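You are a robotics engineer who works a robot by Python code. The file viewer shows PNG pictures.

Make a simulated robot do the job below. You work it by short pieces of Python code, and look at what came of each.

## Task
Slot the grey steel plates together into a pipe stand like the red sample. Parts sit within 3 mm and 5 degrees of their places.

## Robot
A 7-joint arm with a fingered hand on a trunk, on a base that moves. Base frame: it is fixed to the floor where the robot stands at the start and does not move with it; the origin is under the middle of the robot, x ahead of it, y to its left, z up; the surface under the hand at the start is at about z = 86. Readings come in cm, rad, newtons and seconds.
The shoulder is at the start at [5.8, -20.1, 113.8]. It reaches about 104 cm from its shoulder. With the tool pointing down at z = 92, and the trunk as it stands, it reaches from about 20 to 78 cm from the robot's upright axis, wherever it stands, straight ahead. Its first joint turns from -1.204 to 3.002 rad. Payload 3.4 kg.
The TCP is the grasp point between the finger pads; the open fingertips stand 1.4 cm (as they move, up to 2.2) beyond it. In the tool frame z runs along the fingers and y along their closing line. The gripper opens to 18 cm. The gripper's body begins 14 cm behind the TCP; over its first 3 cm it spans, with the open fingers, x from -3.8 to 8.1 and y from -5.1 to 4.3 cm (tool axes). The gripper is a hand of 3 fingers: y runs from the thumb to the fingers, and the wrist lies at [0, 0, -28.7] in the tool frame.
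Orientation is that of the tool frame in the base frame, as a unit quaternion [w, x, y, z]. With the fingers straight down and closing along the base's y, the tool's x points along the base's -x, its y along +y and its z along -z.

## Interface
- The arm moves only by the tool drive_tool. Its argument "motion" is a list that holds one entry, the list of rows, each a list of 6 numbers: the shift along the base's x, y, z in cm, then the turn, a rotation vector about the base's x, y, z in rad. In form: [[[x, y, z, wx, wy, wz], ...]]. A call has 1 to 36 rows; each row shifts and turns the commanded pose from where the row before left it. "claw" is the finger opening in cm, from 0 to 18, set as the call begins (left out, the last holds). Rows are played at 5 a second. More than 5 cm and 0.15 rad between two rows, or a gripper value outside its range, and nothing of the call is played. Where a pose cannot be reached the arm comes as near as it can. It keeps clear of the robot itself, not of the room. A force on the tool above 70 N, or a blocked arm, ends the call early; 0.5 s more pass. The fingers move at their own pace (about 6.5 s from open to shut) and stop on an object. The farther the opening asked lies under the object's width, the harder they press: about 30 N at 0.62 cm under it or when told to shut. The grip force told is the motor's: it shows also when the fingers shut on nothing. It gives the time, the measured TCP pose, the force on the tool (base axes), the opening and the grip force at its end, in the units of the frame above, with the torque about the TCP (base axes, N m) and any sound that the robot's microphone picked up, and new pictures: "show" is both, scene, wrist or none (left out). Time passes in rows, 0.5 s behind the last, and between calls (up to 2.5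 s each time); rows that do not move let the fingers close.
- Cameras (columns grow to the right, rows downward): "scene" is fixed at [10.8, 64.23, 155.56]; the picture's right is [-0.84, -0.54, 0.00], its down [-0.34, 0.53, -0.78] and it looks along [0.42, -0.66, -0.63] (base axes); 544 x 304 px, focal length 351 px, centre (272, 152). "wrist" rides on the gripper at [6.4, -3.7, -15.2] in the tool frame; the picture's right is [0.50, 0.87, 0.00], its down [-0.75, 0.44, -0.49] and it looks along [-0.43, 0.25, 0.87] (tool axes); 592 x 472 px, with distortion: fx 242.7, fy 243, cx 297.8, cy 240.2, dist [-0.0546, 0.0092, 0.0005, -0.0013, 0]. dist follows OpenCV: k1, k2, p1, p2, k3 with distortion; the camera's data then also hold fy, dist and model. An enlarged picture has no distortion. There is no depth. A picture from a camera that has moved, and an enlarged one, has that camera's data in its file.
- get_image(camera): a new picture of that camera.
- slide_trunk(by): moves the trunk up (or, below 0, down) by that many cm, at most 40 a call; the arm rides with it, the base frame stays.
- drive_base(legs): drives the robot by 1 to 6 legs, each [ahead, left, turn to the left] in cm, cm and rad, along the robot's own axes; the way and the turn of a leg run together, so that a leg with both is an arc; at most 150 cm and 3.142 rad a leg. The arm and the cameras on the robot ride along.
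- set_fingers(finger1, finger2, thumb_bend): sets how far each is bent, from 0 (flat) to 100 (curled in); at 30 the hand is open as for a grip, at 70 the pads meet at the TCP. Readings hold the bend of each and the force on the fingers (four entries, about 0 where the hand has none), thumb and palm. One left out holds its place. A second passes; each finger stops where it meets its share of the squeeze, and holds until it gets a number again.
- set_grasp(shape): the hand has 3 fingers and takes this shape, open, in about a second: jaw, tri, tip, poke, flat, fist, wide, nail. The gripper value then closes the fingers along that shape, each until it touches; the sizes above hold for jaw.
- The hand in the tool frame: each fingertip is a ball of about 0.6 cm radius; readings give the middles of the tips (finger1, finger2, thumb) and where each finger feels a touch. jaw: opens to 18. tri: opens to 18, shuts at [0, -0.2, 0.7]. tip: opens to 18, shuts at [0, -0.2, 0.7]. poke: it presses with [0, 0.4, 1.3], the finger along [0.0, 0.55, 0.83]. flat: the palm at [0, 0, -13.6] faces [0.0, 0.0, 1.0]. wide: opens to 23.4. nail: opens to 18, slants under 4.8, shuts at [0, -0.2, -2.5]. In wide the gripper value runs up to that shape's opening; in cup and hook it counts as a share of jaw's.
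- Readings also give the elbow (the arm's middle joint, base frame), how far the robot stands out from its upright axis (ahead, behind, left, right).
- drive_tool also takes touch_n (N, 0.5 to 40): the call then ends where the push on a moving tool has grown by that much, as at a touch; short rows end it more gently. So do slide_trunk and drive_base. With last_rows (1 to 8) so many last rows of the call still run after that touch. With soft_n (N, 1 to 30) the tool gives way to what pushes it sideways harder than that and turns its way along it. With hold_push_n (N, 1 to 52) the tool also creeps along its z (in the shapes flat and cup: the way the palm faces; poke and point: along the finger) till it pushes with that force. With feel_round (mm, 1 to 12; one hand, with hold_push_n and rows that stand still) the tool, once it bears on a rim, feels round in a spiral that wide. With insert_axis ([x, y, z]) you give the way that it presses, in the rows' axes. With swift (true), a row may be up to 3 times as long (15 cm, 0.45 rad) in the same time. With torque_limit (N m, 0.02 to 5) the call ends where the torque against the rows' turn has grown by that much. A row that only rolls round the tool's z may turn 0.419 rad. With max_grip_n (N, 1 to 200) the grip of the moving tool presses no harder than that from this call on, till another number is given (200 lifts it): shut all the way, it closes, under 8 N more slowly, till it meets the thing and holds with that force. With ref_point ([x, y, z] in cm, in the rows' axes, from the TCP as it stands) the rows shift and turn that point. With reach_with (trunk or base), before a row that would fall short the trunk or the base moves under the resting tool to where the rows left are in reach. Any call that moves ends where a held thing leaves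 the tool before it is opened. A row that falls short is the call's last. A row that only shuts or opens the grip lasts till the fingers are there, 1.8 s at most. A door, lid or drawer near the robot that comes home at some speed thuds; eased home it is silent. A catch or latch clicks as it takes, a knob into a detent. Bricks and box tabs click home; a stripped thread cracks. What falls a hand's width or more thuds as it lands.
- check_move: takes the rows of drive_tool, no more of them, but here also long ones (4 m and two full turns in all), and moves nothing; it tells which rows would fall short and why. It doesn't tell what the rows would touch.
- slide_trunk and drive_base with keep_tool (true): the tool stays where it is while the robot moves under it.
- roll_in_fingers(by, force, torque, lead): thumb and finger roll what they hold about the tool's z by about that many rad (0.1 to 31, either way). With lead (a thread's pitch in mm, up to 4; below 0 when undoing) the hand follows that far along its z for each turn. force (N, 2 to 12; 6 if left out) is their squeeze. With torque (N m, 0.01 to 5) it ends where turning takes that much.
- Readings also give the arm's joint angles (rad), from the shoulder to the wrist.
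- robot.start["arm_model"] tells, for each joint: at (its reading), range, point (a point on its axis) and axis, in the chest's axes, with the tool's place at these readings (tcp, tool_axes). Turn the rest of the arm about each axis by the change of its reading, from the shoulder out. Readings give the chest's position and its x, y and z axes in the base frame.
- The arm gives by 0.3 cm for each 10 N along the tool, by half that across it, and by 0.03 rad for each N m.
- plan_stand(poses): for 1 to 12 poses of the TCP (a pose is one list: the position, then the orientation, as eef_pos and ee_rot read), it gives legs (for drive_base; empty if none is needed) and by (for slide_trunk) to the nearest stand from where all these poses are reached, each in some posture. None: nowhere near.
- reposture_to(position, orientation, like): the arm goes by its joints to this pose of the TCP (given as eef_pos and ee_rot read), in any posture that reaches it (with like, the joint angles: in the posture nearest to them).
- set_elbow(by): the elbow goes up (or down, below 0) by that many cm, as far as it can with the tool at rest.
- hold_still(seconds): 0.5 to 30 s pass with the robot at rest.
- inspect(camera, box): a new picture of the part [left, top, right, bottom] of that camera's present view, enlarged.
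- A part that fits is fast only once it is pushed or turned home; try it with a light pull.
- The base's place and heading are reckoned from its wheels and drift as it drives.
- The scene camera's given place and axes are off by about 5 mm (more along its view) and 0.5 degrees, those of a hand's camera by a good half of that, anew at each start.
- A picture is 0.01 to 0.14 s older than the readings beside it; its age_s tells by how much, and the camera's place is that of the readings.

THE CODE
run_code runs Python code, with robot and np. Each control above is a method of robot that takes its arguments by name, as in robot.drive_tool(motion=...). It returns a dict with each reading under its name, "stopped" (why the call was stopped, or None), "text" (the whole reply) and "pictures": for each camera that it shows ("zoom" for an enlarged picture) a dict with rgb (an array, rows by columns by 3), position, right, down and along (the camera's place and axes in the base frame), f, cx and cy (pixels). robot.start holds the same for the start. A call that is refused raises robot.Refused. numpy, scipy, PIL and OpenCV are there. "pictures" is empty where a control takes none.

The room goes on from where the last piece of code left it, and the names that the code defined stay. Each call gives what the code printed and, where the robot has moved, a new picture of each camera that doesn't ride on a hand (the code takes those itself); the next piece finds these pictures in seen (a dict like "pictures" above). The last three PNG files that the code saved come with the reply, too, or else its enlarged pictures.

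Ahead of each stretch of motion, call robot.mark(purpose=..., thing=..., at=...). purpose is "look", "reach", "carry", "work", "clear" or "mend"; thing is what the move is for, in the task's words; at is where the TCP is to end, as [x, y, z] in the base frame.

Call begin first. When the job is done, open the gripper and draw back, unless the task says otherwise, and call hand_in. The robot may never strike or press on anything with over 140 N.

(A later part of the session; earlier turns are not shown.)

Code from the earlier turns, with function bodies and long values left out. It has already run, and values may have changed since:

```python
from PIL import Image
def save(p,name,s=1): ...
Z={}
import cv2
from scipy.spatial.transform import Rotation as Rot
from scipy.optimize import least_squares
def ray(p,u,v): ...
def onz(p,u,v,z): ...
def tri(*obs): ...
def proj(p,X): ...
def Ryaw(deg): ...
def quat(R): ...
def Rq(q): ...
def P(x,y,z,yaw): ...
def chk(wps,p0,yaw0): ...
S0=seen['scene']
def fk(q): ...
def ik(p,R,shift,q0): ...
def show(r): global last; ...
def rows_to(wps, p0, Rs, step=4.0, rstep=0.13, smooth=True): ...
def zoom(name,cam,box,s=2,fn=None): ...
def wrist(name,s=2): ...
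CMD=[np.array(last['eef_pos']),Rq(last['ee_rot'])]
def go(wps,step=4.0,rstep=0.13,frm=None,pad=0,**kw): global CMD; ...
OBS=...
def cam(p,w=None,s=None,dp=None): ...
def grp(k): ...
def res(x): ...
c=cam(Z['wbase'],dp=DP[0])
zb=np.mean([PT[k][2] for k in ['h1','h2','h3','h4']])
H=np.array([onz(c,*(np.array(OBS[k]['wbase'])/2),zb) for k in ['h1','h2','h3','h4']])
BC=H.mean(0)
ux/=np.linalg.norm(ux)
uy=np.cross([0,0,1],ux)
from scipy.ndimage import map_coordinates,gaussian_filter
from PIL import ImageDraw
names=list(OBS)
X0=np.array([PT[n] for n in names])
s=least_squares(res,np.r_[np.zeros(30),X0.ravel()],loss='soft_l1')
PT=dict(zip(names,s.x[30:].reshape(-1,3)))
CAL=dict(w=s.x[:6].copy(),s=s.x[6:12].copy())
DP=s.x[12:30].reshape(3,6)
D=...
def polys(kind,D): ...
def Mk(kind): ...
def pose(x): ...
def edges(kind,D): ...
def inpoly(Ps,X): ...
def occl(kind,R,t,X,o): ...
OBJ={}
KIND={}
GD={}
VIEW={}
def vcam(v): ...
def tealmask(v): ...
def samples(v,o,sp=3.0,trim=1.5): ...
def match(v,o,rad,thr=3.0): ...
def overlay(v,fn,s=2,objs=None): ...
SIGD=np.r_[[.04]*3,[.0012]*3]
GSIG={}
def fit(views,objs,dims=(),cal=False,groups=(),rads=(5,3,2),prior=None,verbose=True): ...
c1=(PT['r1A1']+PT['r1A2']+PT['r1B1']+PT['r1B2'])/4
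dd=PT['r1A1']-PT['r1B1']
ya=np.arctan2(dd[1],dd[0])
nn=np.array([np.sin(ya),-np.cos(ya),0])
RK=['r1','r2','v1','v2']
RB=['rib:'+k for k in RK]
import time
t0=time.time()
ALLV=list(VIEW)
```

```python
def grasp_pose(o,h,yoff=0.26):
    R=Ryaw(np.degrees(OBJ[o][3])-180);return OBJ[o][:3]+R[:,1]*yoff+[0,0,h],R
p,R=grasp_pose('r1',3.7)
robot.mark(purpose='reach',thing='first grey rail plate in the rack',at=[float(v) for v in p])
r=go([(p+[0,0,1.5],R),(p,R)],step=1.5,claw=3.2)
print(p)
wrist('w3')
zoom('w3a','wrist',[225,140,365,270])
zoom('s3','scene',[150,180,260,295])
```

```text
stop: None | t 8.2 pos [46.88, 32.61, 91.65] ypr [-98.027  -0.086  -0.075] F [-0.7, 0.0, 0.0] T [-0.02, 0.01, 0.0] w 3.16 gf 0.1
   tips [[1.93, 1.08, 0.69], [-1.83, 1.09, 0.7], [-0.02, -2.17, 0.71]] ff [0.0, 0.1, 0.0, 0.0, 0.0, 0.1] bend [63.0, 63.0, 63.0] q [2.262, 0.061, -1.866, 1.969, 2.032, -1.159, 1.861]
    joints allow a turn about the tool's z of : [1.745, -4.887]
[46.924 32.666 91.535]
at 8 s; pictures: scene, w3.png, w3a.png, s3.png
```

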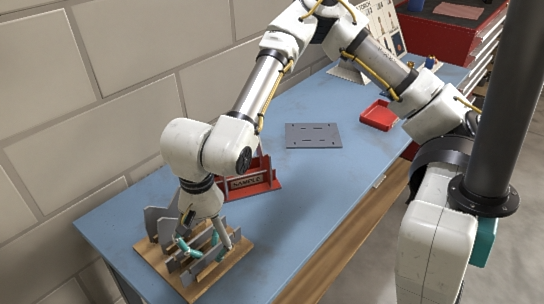

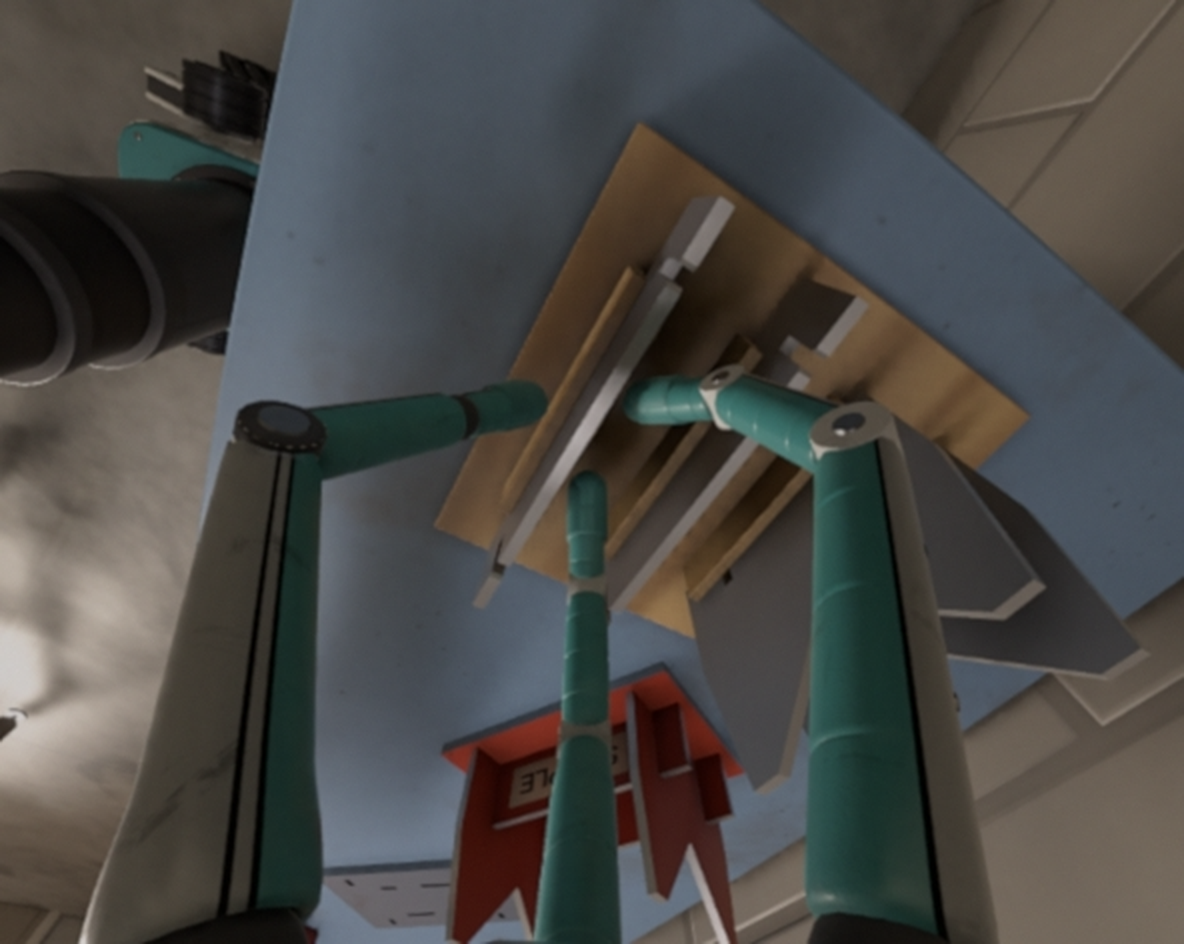

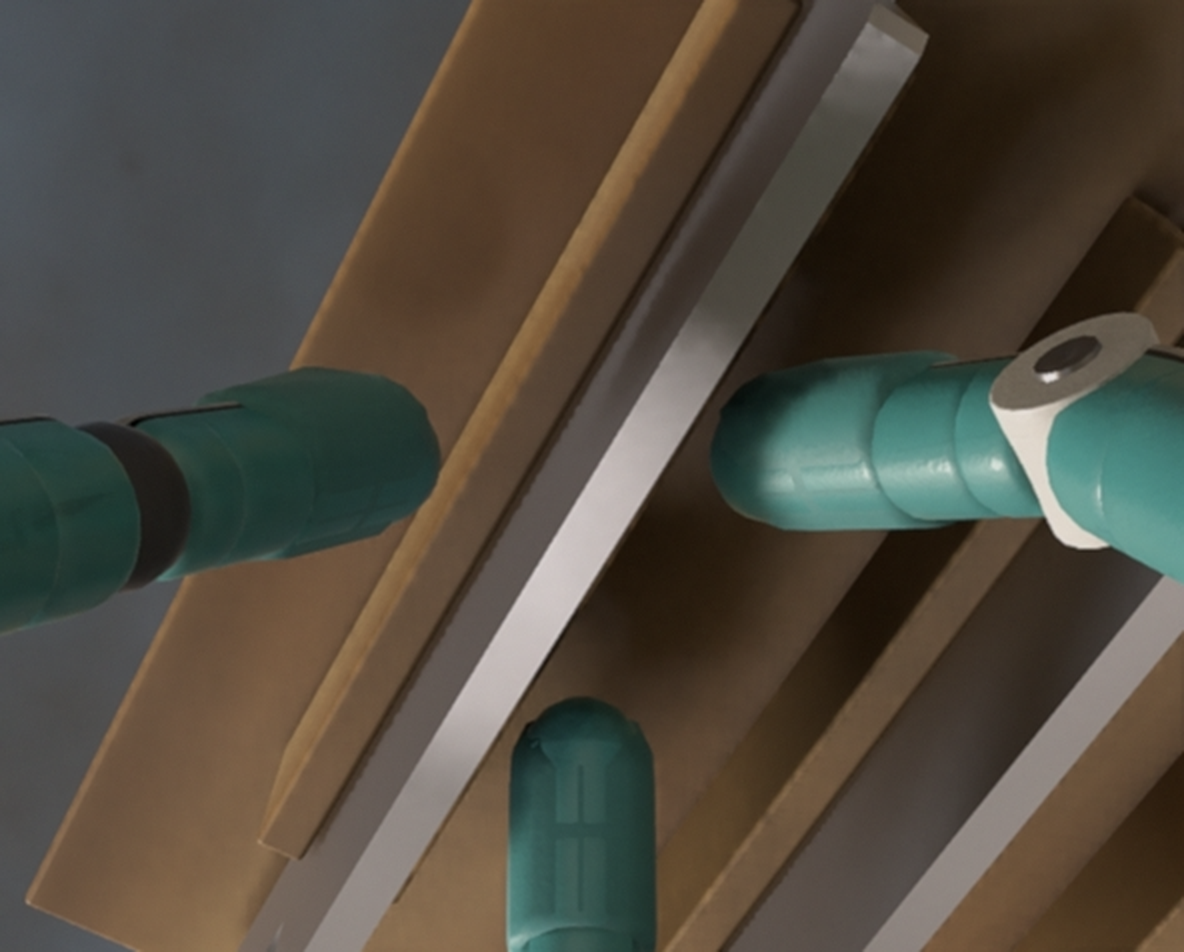

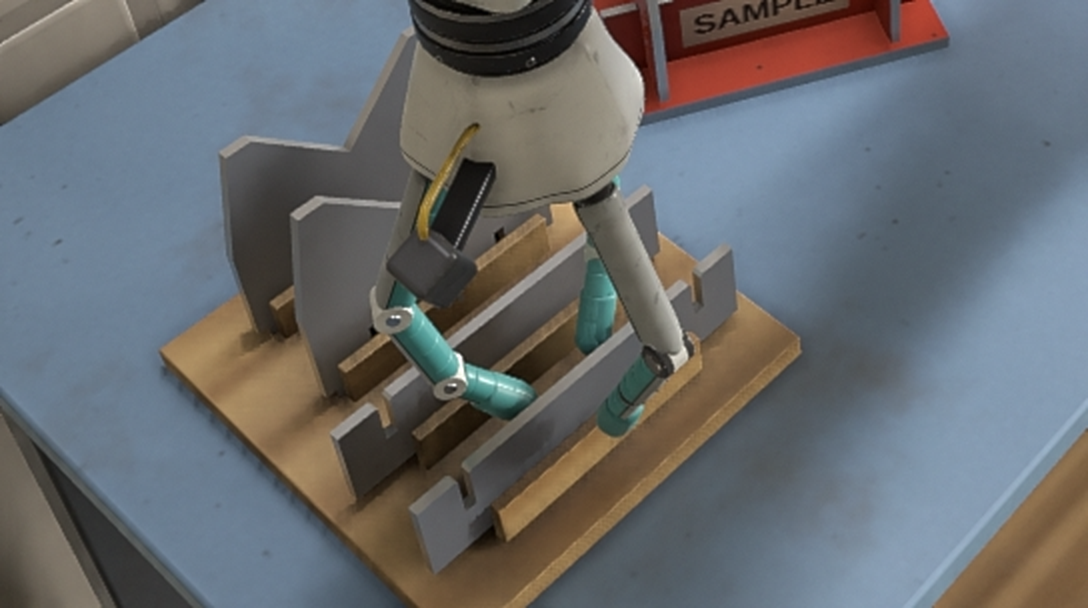

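```python
def totool(X,p): return p['R'].T@(np.array(X)-p['tcp'])
for a,b in [((394,322),(848,424)),((452,387),(720,377)),((657,362),(279,417))]:
    X,e=tri((cam(Z['s3']),a[0]/2,a[1]/2),(cam(Z['w3']),b[0]/2,b[1]/2));print(totool(X,Z['w3']),e)
zoom('w3b','wrist',[290,85,440,205],0);zoom('w3c','wrist',[215,200,400,400],0)
GD[3]=np.zeros(6)
for v in ['w3a','w3b','w3c']: VIEW[v]=dict(g=3,objs=['r1','r2','v1'],occ=RB)
fit(list(VIEW),RK+['B'],dims=['t','L','H','a','nd','b','BL','BW','VW','VH','Vs','Ve','Vi','Vn','l0','l1','s0','s1','h0','h1'],cal=True,groups=[0,1,2,3,'tmp'],rads=(4,2.5,1.5),prior=lambda:OBJ['B'][4:]/0.003)
print(totool(OBJ['r1'][:3],Z['w3']))
def still(n,**kw):
    r=robot.drive_tool(motion=[[[0.]*6]*n],**kw);show(r);return r
r=still(1,claw=0)
zoom('w4a','wrist',[225,140,365,270])
```

```text
[ 5.802  2.677 -6.86 ] [0.04, 0.04]
[ 4.623  1.853 -2.238] [0.01, 0.01]
[ 0.89  -6.478 -7.372] [0.04, 0.04]
rack1/r1:219,0.06 rack1/r2:216,0.05 rack1/v1:139,0.09 rack1/v2:68,0.06 rack2/r1:119,0.06 rack2/r2:158,0.06 rack2/v1:244,0.08 rack2/v2:231,0.08 wrack/r1:126,0.09 wrack/r2:186,0.18 wrack/v1:201,0.07 wrack/v2:201,0.07 w1rack/r1:171,0.14 w1rack/r2:167,0.17 w1rack/v1:163,0.08 w1rack/v2:150,0.09 w2rack/r1:227,0.15 w2rack/r2:201,0.11 w2rack/v1:169,0.07 w2rack/v2:35,0.07 w2end/r1:223,0.12 w2end/r2:232,0.12 w2end/v1:10,0.05 w2v/r2:56,0.05 w2v/v1:263,0.06 w2v/v2:200,0.07 base/B:384,0.15 wbase/B:549,0.08 w1base/B:227,0.08 w2base/B:428,0.11 w3a/r1:101,0.09 w3a/r2:29,0.04 w3b/r1:248,0.12 w3b/r2:270,0.14 w3b/v1:43,0.28 w3c/r1:131,0.12 w3c/r2:86,0.07 w3c/v1:153,0.07
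r1 [46.697 32.666 87.993] [81.933 -0.021 -0.09 ] sd [0.04  0.05  0.208] [0.211 0.059 0.063]
r2 [51.646 31.959 87.999] [81.908  0.034 -0.137] sd [0.038 0.04  0.208] [0.211 0.058 0.08 ]
v1 [56.595 31.262 88.018] [81.928 -0.029 -0.057] sd [0.037 0.037 0.208] [0.212 0.057 0.059]
v2 [61.546 30.555 88.018] [81.922  0.009 -0.068] sd [0.037 0.042 0.208] [0.212 0.063 0.067]
B [ 51.436 -23.136  86.906] [33.359 -0.008  0.008] sd [0.202 0.076 0.214] [0.211 0.063 0.064]
{'t': 0.514, 'L': 8.399, 'H': 4.222, 'a': 6.197, 'nd': 2.138, 'b': 3.401, 'BL': 8.999, 'BW': 6.808, 'VW': 6.296, 'VH': 10.501, 'Vs': 5.005, 'Ve': 5.201, 'Vi': 3.998, 'Vn': 6.499, 'l0': 0.677, 'l1': 3.721, 's0': 1.976, 's1': 3.62, 'h0': 4.378, 'h1': 5.827}
cal [0.424 0.184 0.155] [-0.278 -0.014  0.177] [ 0.076 -0.217  0.58 ] [ 0.13  -0.427 -0.048]
g 0 [ 0.173 -0.101 -0.059] [-0.085  0.094 -0.032]
g 1 [-0.007  0.009  0.017] [ 0.004 -0.012 -0.017]
g 2 [ 0.01  -0.028  0.055] [-0.07  -0.026  0.026]
g 3 [-0.004  0.03  -0.039] [ 0.066  0.014 -0.034]
g tmp [-0.011 -0.039  0.02 ] [-0.093 -0.029  0.037]
[ 0.035 -0.184  3.657]
stop: None | t 10.8 pos [47.02, 32.56, 91.62] ypr [-98.027  -0.086  -0.075] F [0.1, 0.1, -0.5] T [0.02, -0.02, 0.03] w 0.55 gf 30.2
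   tips [[0.31, 0.23, 0.61], [-0.36, 0.49, 0.65], [0.03, -0.66, 0.49]] ff [0.0, 0.1, 0.0, 0.1, 29.6, 0.0] bend [71.0, 70.0, 68.0] q [2.262, 0.061, -1.864, 1.969, 2.03, -1.159, 1.862]
    mean force : [0.1, -0.06, 0.13]
    touch : [None, None, [-0.03, -0.42, 0.58]]
    joints allow a turn about the tool's z of : [1.745, -4.887]
at 11 s; pictures: scene, w4a.png
```

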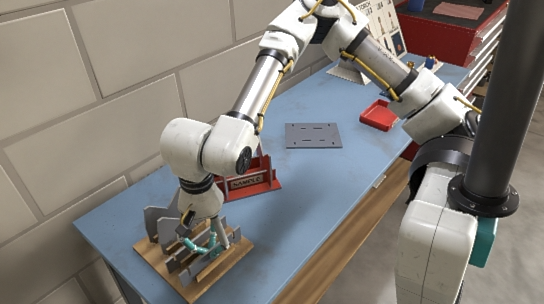

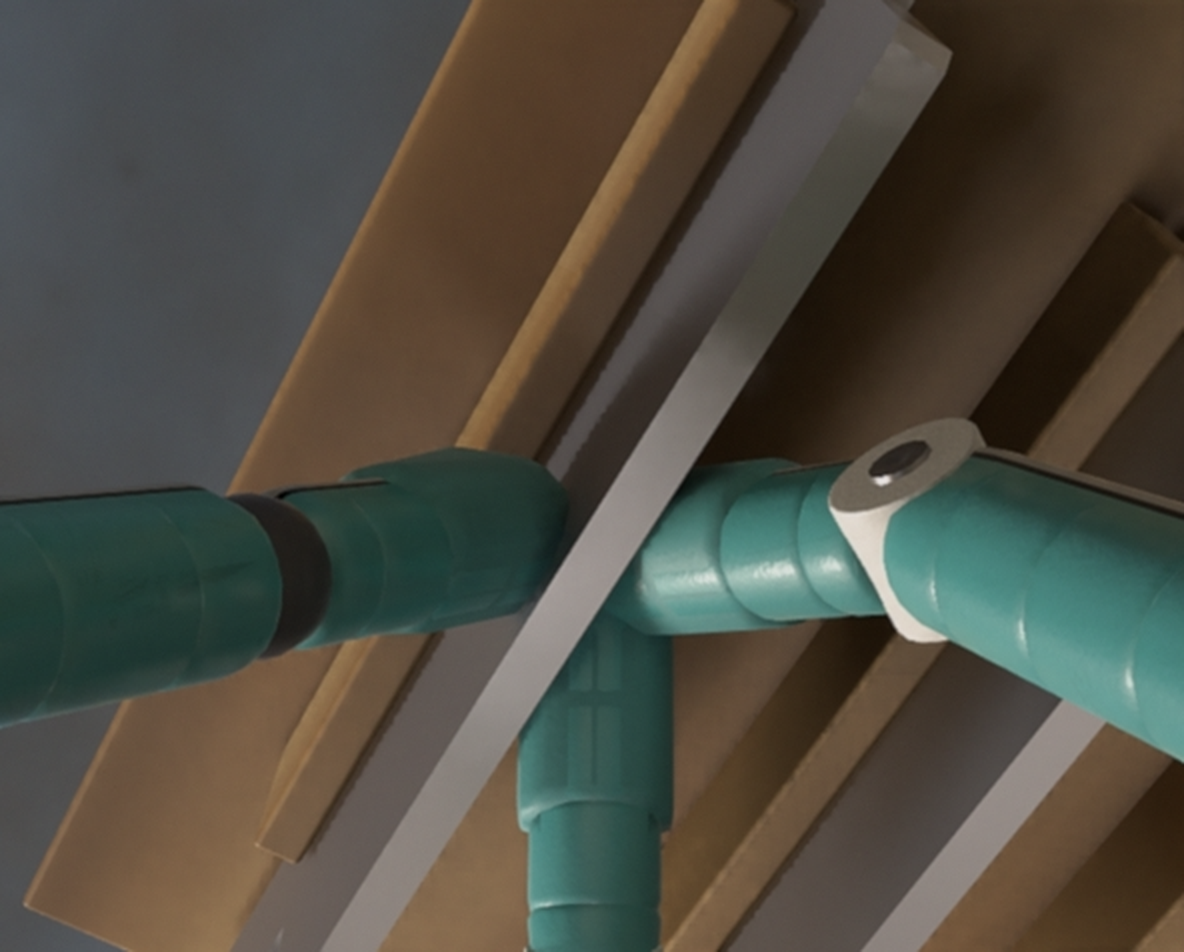

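```python
D.update(t=0.505,L=8.4,H=4.2,a=6.2,b=3.4,BL=9.0,BW=6.8,VW=6.3,VH=10.5,Vs=5.0,Ve=5.2,Vi=4.0,Vn=6.5,l0=0.675,l1=3.725,s0=1.975,s1=3.625,h0=4.375,h1=5.825,tl0=0.7,tl1=3.7,ts0=2.0,ts1=3.6,v0=4.4,v1=5.8,nd=2.125,vd=2.125,bt=0.8)
fit(list(VIEW),RK+['B'],cal=True,groups=[0,1,2,3,'tmp'],rads=(2,1.5),prior=lambda:OBJ['B'][4:]/0.003)
CALV=list(VIEW)
def intool(o,p):
    R,t=pose(OBJ[o]);Rr=p['R'].T@R
    print(o,'in tool: origin',totool(t,p),'u',Rr[:,0],'w',Rr[:,2]);return Rr,totool(t,p)
zoom('w4b','wrist',[290,85,440,205],0);zoom('w4c','wrist',[215,200,365,320],0)
OBJ['r1_4']=OBJ['r1'].copy();KIND['r1_4']='railN';OBJ['r1_4'][5]+=0.035;OBJ['r1_4'][0]+=0.02
GD[4]=np.zeros(6);GSIG[4]=np.r_[.1,.1,.05,.002,.002,.002]
for v in ['w4a','w4b','w4c']: VIEW[v]=dict(g=4,objs=['r2','v1'],occ=RB+['r1_4'])
fit(['w4a','w4b','w4c'],[],groups=[4],rads=(8,4,2))
for v in ['w4a','w4b','w4c']: VIEW[v]=dict(g=4,objs=['r1_4','r2','v1'],occ=RB)
fit(['w4a','w4b','w4c'],['r1_4'],groups=[4],rads=(8,4,2,1.5))
intool('r1_4',Z['w4a'])
overlay('w4b','a.png');overlay('w4c','b.png')
```

```text
rack1/r1:218,0.11 rack1/r2:216,0.10 rack1/v1:141,0.13 rack1/v2:68,0.07 rack2/r1:119,0.11 rack2/r2:158,0.10 rack2/v1:246,0.09 rack2/v2:232,0.08 wrack/r1:127,0.17 wrack/r2:185,0.21 wrack/v1:201,0.14 wrack/v2:201,0.12 w1rack/r1:172,0.19 w1rack/r2:165,0.23 w1rack/v1:161,0.15 w1rack/v2:150,0.13 w2rack/r1:226,0.24 w2rack/r2:200,0.20 w2rack/v1:169,0.11 w2rack/v2:37,0.13 w2end/r1:220,0.20 w2end/r2:231,0.19 w2end/v1:10,0.12 w2v/r2:56,0.20 w2v/v1:261,0.11 w2v/v2:199,0.06 base/B:384,0.16 wbase/B:549,0.09 w1base/B:229,0.08 w2base/B:428,0.11 w3a/r1:101,0.20 w3a/r2:29,0.18 w3b/r1:243,0.18 w3b/r2:268,0.20 w3b/v1:43,0.21 w3c/r1:128,0.18 w3c/r2:85,0.18 w3c/v1:151,0.07
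r1 [46.688 32.674 88.063] [81.935 -0.083 -0.043] sd [0.037 0.05  0.205] [0.211 0.057 0.061]
r2 [51.635 31.966 88.065] [81.924 -0.014 -0.066] sd [0.036 0.04  0.205] [0.211 0.056 0.066]
v1 [56.588 31.266 88.059] [81.933 -0.038 -0.048] sd [0.036 0.037 0.205] [0.212 0.053 0.054]
v2 [61.533 30.562 88.061] [81.935 -0.019 -0.025] sd [0.037 0.042 0.205] [0.212 0.061 0.064]
B [ 51.437 -23.128  86.927] [33.384 -0.04  -0.024] sd [0.201 0.042 0.209] [0.211 0.06  0.05 ]
cal [0.415 0.193 0.121] [-0.287  0.004  0.187] [ 0.097 -0.256  0.567] [ 0.118 -0.44  -0.034]
g 0 [ 0.187 -0.099 -0.064] [-0.087  0.117 -0.02 ]
g 1 [-0.007  0.008  0.016] [ 0.004 -0.015 -0.008]
g 2 [ 0.008 -0.028  0.059] [-0.07  -0.024  0.02 ]
g 3 [-0.001  0.03  -0.036] [ 0.058  0.012 -0.04 ]
g tmp [-0.014 -0.039  0.006] [-0.088 -0.028  0.043]
w4a/r2:21,0.13 w4b/r2:261,0.20 w4b/v1:45,0.36 w4c/r2:57,0.16 w4c/v1:33,0.08
g 4 [ 0.019 -0.026  0.117] [ 0.109  0.028 -0.025]
w4a/r1_4:87,0.17 w4a/r2:21,0.13 w4b/r1_4:234,0.16 w4b/r2:260,0.20 w4b/v1:45,0.38 w4c/r1_4:197,0.11 w4c/r2:57,0.14 w4c/v1:33,0.05
r1_4 [46.679 32.768 88.212] [81.472 -0.422  2.366] sd [0.005 0.004 0.009] [0.02  0.06  0.061]
g 4 [ 0.017 -0.026  0.12 ] [ 0.114  0.034 -0.023]
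r1_4 in tool: origin [ 0.164 -0.362  3.409] u [ 1.     0.009 -0.009] w [-0.009  0.04  -0.999]
at 11 s; pictures: a.png, b.png
```

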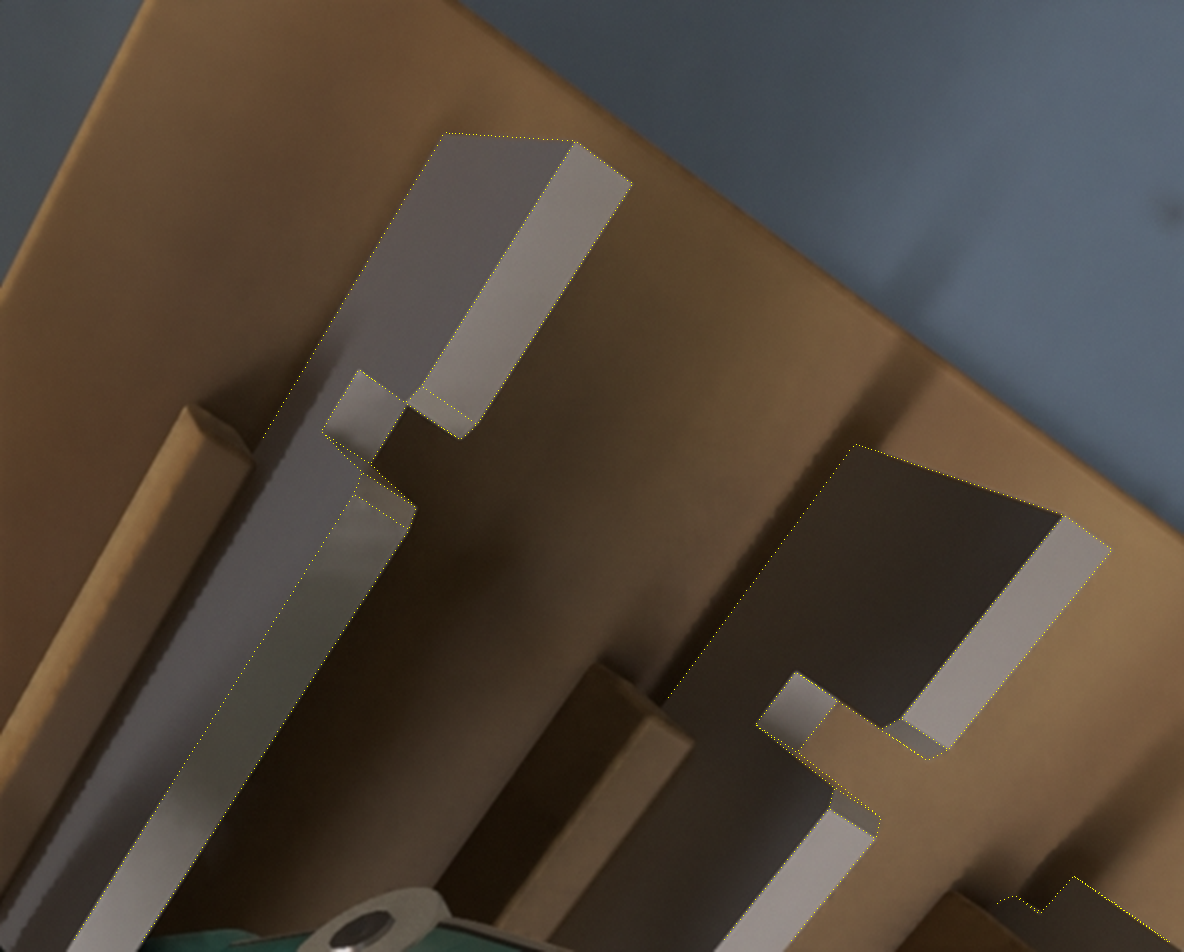

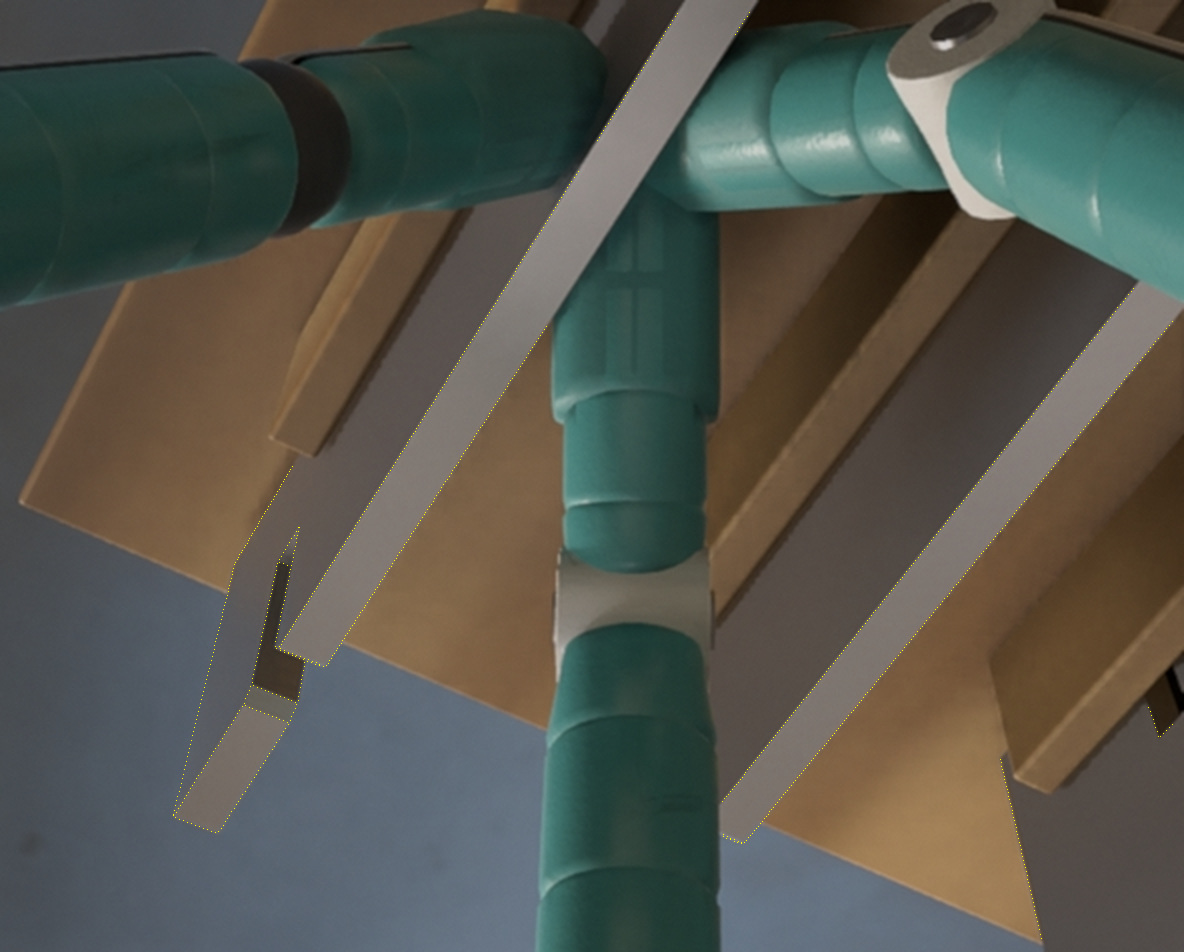

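```python
robot.mark(purpose='carry',thing='first grey rail plate',at=[49.5,-20.3,90.4])
p,R=CMD
r=go([(p+[0,0,.6],R),(p+[0,0,1.6],R),(p+[0,0,3],R),(p+[0,0,9],R)],step=1.5)
wrist('w5')
def box_of(p,X,m=6):
    uv=proj(cam(p),X);h,w=p['rgb'].shape[:2];return [max(0,uv[:,0].min()-m),max(0,uv[:,1].min()-m),min(w,uv[:,0].max()+m),min(h,uv[:,1].max()+m)]
S0['cam']='scene'
Rl=Rq(last['ee_rot']);zoom('s5','scene',box_of(S0,np.array([[x,0,z] for x in(-8.5,8.5) for z in(-1,4.5)])@Rl.T+last['eef_pos']))
zoom('w5b','wrist',[245,90,385,215])
```

```text
stop: None | t 13.6 pos [46.74, 32.7, 100.62] ypr [-98.027  -0.086  -0.075] F [0.3, -0.2, -2.7] T [0.02, 0.02, 0.04] w 0.55 gf 30.0
   tips [[0.31, 0.23, 0.61], [-0.36, 0.49, 0.65], [0.03, -0.66, 0.49]] ff [0.0, 0.1, 0.0, 0.0, 29.5, 0.0] bend [71.0, 70.0, 68.0] q [2.356, 0.094, -1.74, 1.885, 2.18, -1.311, 1.787]
    touch : [None, None, [-0.1, -0.37, 0.54]]
    joints allow a turn about the tool's z of : [1.745, -4.887]
at 14 s; pictures: scene, w5.png, s5.png, w5b.png
```

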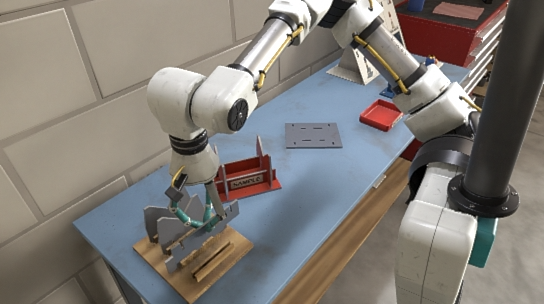

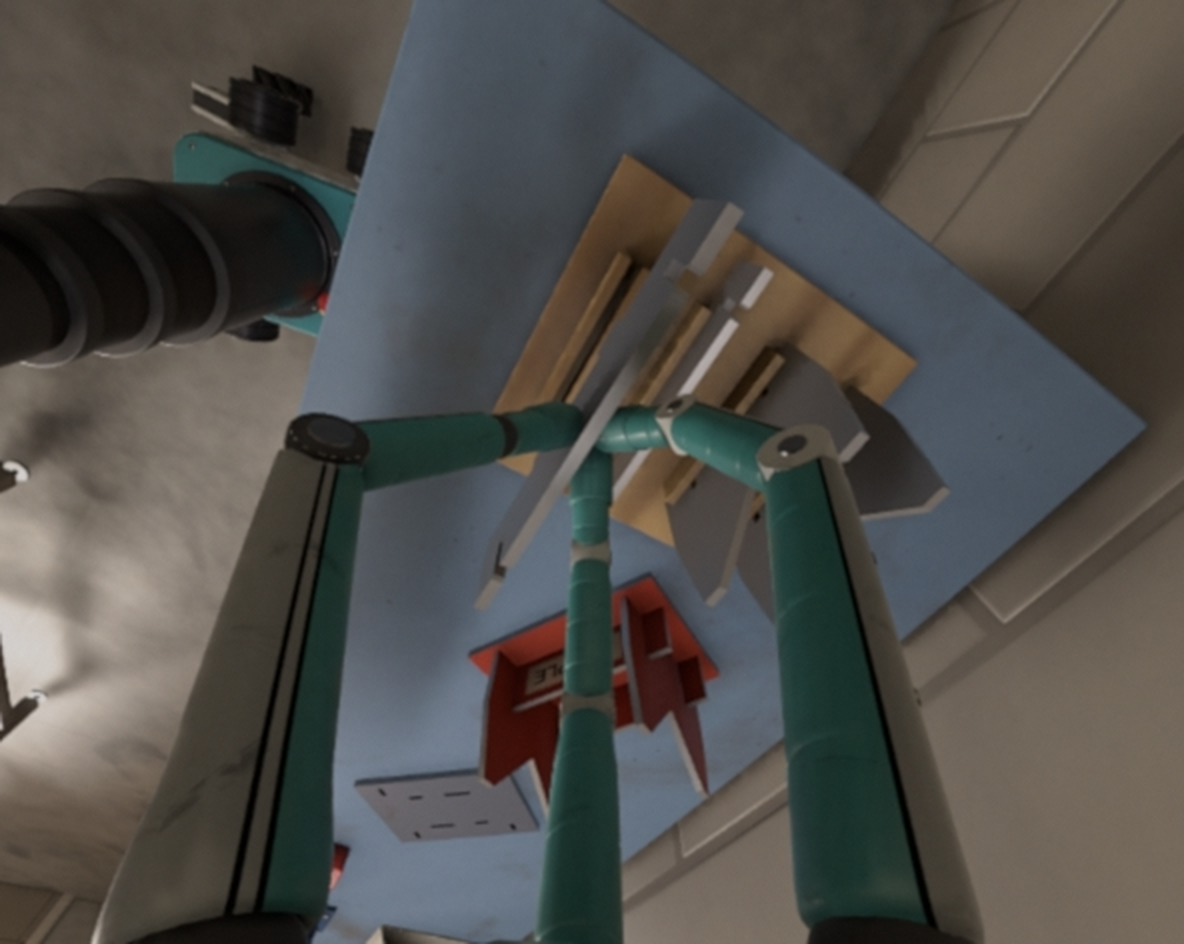

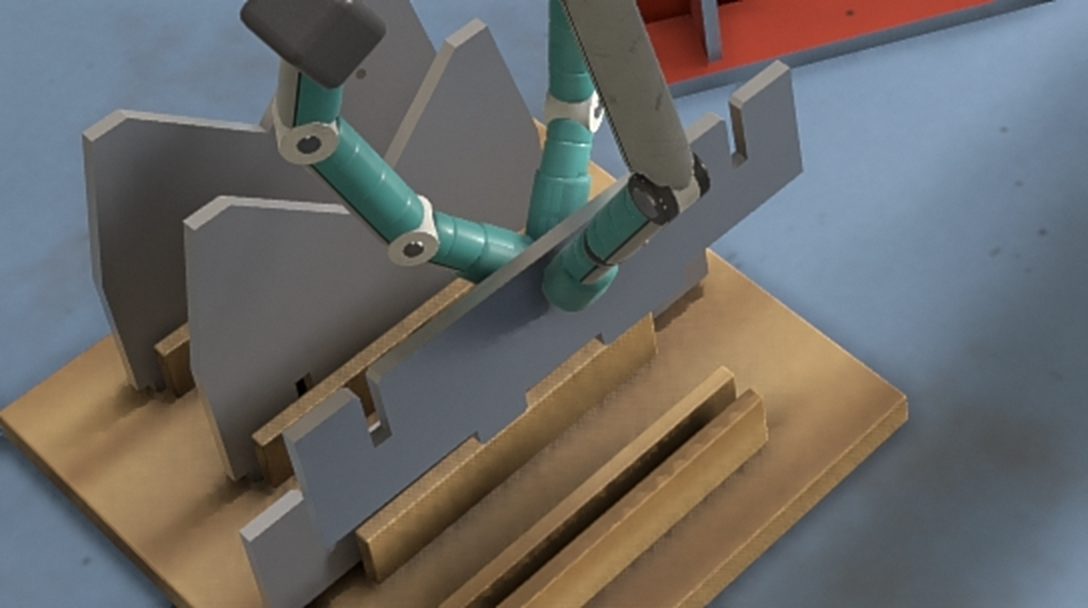

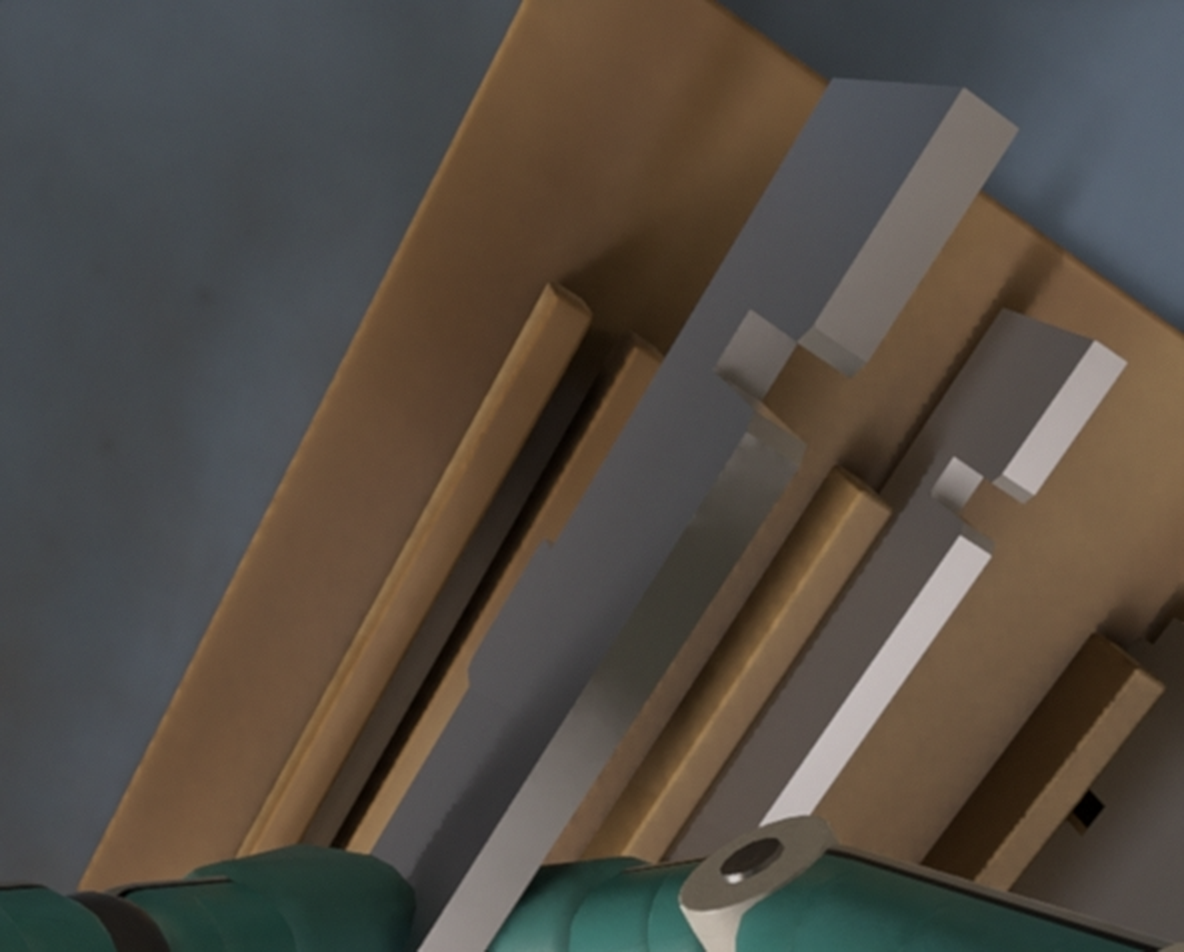

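```python
def setobj(o,kind,R,t):
    OBJ[o]=np.r_[t,Rot.from_matrix(R).as_euler('ZYX')];KIND[o]=kind
def toolpose(v):
    p=Z[v];g=GD[VIEW[v]['g']];return Rot.from_rotvec(g[3:]).as_matrix()@p['R'],p['tcp']+g[:3]
def intool(o,v,pr=True):
    Rt,tt=toolpose(v);R,t=pose(OBJ[o]);Rr=Rt.T@R;tr=Rt.T@(t-tt)
    if pr: print(o,'in tool: origin',tr,'u',Rr[:,0],'w',Rr[:,2])
    return Rr,tr
Rh,th=intool('r1_4','w4a');Rh=Rh@np.diag([-1,-1,1])
zoom('w5c','wrist',[215,200,365,320],0);zoom('w5d','wrist',[178,370,280,435],0)
setobj('h5','rail',Z['w5b']['R']@Rh,Z['w5b']['tcp']+Z['w5b']['R']@th)
GD[5]=np.zeros(6);GSIG[5]=np.r_[.15,.15,.1,.002,.002,.002]
for v in ['w5b','w5c']: VIEW[v]=dict(g=5,objs=['h5','r2','v1'],occ=RB)
fit(['w5b','w5c'],['h5'],groups=[5],rads=(8,4,2))
intool('h5','w5b')
VIEW['s5']=dict(g=None,objs=['h5','v1','v2'],occ=RB+['r2'],mask=[[(560,0),(640,0),(715,180),(660,230),(625,180)]])
VIEW['w5d']=dict(g=5,objs=['B'])
fit(['w5b','w5c','s5'],['h5'],dims=['tab','tc','tl0','tl1','ts0','ts1'],groups=[5],rads=(4,2,1.5))
Rh,th=intool('h5','w5b')
overlay('w5b','a.png');overlay('s5','b.png');overlay('w5d','c.png')
```

```text
r1_4 in tool: origin [ 0.18  -0.379  3.529] u [ 1.     0.008 -0.007] w [-0.007  0.039 -0.999]
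w5b/h5:120,0.14 w5b/r2:172,0.20 w5b/v1:17,0.16 w5c/h5:49,0.20 w5c/r2:25,0.22 w5c/v1:123,0.06
h5 [46.292 32.873 97.042] [-98.031   0.385  -3.353] sd [0.006 0.012 0.018] [0.076 0.157 0.206]
g 5 [-0.07   0.019  0.019] [ 0.08  -0.037  0.023]
h5 in tool: origin [ 0.1   -0.393  3.597] u [-1.    -0.     0.007] w [-0.007  0.058 -0.998]
w5b/h5:124,0.08 w5b/r2:170,0.21 w5b/v1:16,0.25 w5c/h5:99,0.53 w5c/r2:25,0.23 w5c/v1:123,0.08 s5/h5:169,0.57 s5/v1:189,0.21 s5/v2:164,0.15
h5 [46.299 32.814 96.891] [-98.308  -1.485  -4.961] sd [0.005 0.009 0.009] [0.049 0.093 0.116]
{'tab': 0.816, 'tc': 0.132, 'tl0': 0.682, 'tl1': 3.663, 'ts0': 2.021, 'ts1': 3.645}
g 5 [-0.074  0.041  0.008] [-0.032 -0.084 -0.01 ]
h5 in tool: origin [ 0.028 -0.375  3.737] u [-1.    -0.005 -0.024] w [ 0.024  0.087 -0.996]
at 14 s; pictures: a.png, b.png, c.png
```

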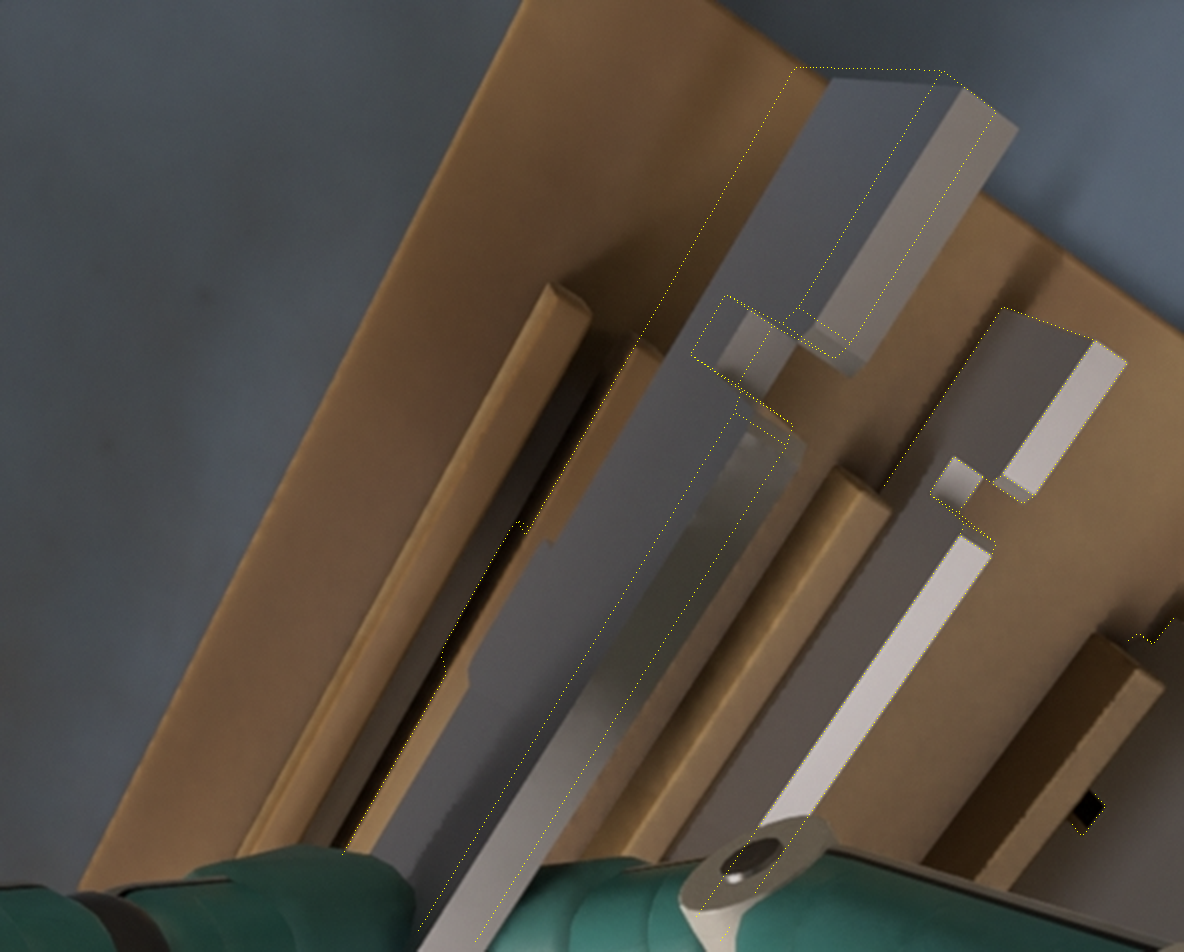

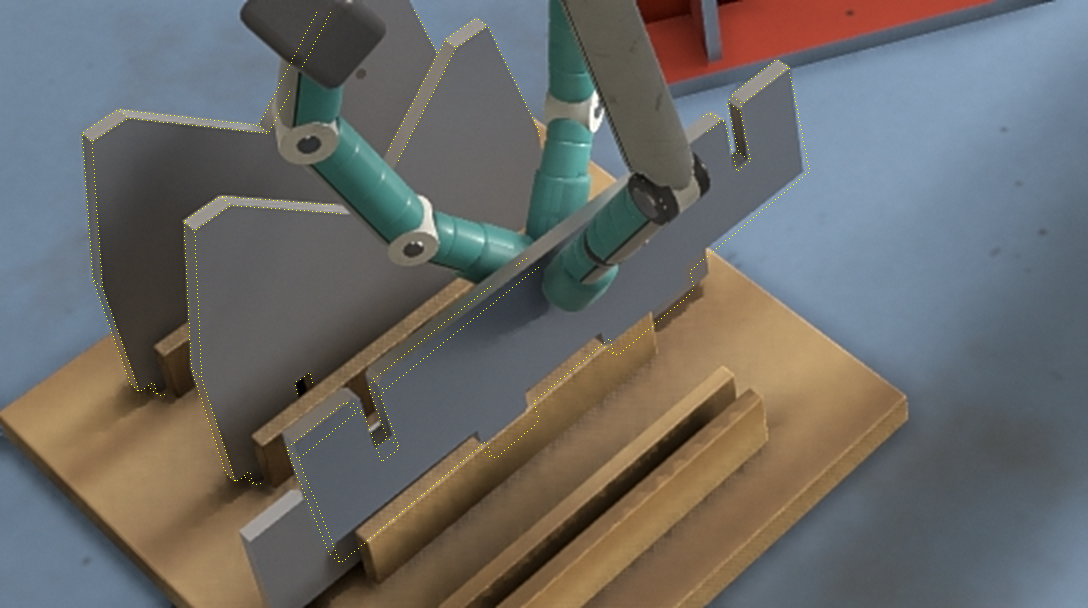

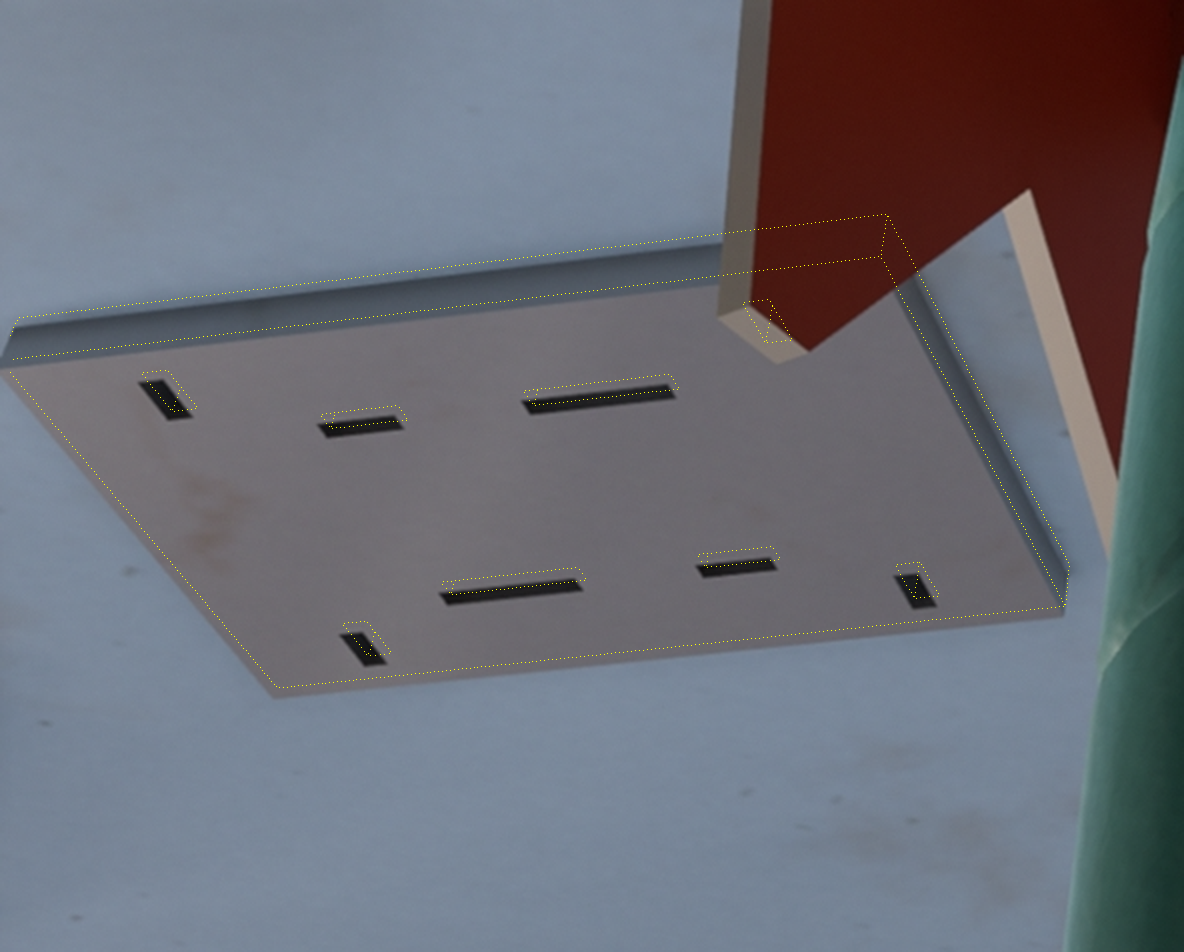

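```python
def init_pts(o,L):
    def f(x):
        R,t=pose(x);return np.r_[np.concatenate([proj(vcam(v),R@np.array(X)+t)[0]-np.array(uv)/2 for v,uv,X in L]),(x-OBJ[o])*np.r_[[.3]*3,[5]*3]]
    s=least_squares(f,OBJ[o]);OBJ[o]=s.x;print('init rms',np.sqrt(np.mean(s.fun**2)))
D.update(tab=0.75,tc=0.15,tl0=0.7,tl1=3.7,ts0=2.0,ts1=3.6)
GD[5]=np.r_[-0.07,0.019,0.019,np.radians([0.08,-0.037,0.023])]
VIEW['w5d']['mask']=[[(720,0),(1184,0),(1184,200),(920,280),(790,370),(715,320)]]
init_pts('h5',[('w5b',(963,88),(-8.4,-.25,4.2)),('w5b',(1019,129),(-8.4,.25,4.2)),('w5b',(833,78),(-8.4,-.25,0)),('w5b',(555,542),(-3.6,-.25,0)),('s5',(790,66),(8.4,-.25,4.2)),('s5',(803,170),(8.4,-.25,0)),('s5',(296,445),(-8.4,-.25,4.2))])
fit(['w5b','w5c','s5','w5d'],['h5'],groups=[5],rads=(4,2))
fit(['w5b','w5c','s5','w5d'],['h5'],dims=['tab','tc','tl0','tl1','ts0','ts1'],groups=[5],rads=(3,2,1.5))
Rh,th=intool('h5','w5b')
overlay('w5b','a.png');overlay('s5','b.png');overlay('w5c','c.png')
```

```text
init rms 1.0828982988519837
w5b/h5:327,0.13 w5b/r2:174,0.15 w5b/v1:17,0.18 w5c/h5:226,0.12 w5c/r2:25,0.18 w5c/v1:123,0.06 s5/h5:262,0.22 s5/v1:189,0.21 s5/v2:168,0.16 w5d/B:414,0.16
h5 [46.554 32.833 97.039] [-98.662   0.446  -2.662] sd [0.004 0.004 0.008] [0.014 0.05  0.035]
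g 5 [-0.059  0.011  0.025] [0.164 0.024 0.004]
w5b/h5:326,0.11 w5b/r2:173,0.16 w5b/v1:17,0.16 w5c/h5:226,0.11 w5c/r2:25,0.17 w5c/v1:123,0.05 s5/h5:260,0.21 s5/v1:189,0.21 s5/v2:164,0.15 w5d/B:413,0.16
h5 [46.553 32.835 97.041] [-98.658   0.472  -2.676] sd [0.003 0.003 0.006] [0.012 0.043 0.028]
{'tab': 0.671, 'tc': 0.113, 'tl0': 0.687, 'tl1': 3.693, 'ts0': 2.001, 'ts1': 3.61}
g 5 [-0.059  0.011  0.025] [0.165 0.022 0.003]
h5 in tool: origin [ 0.1   -0.137  3.604] u [-1.    -0.011  0.007] w [-0.007  0.044 -0.999]
at 14 s; pictures: a.png, b.png, c.png
```

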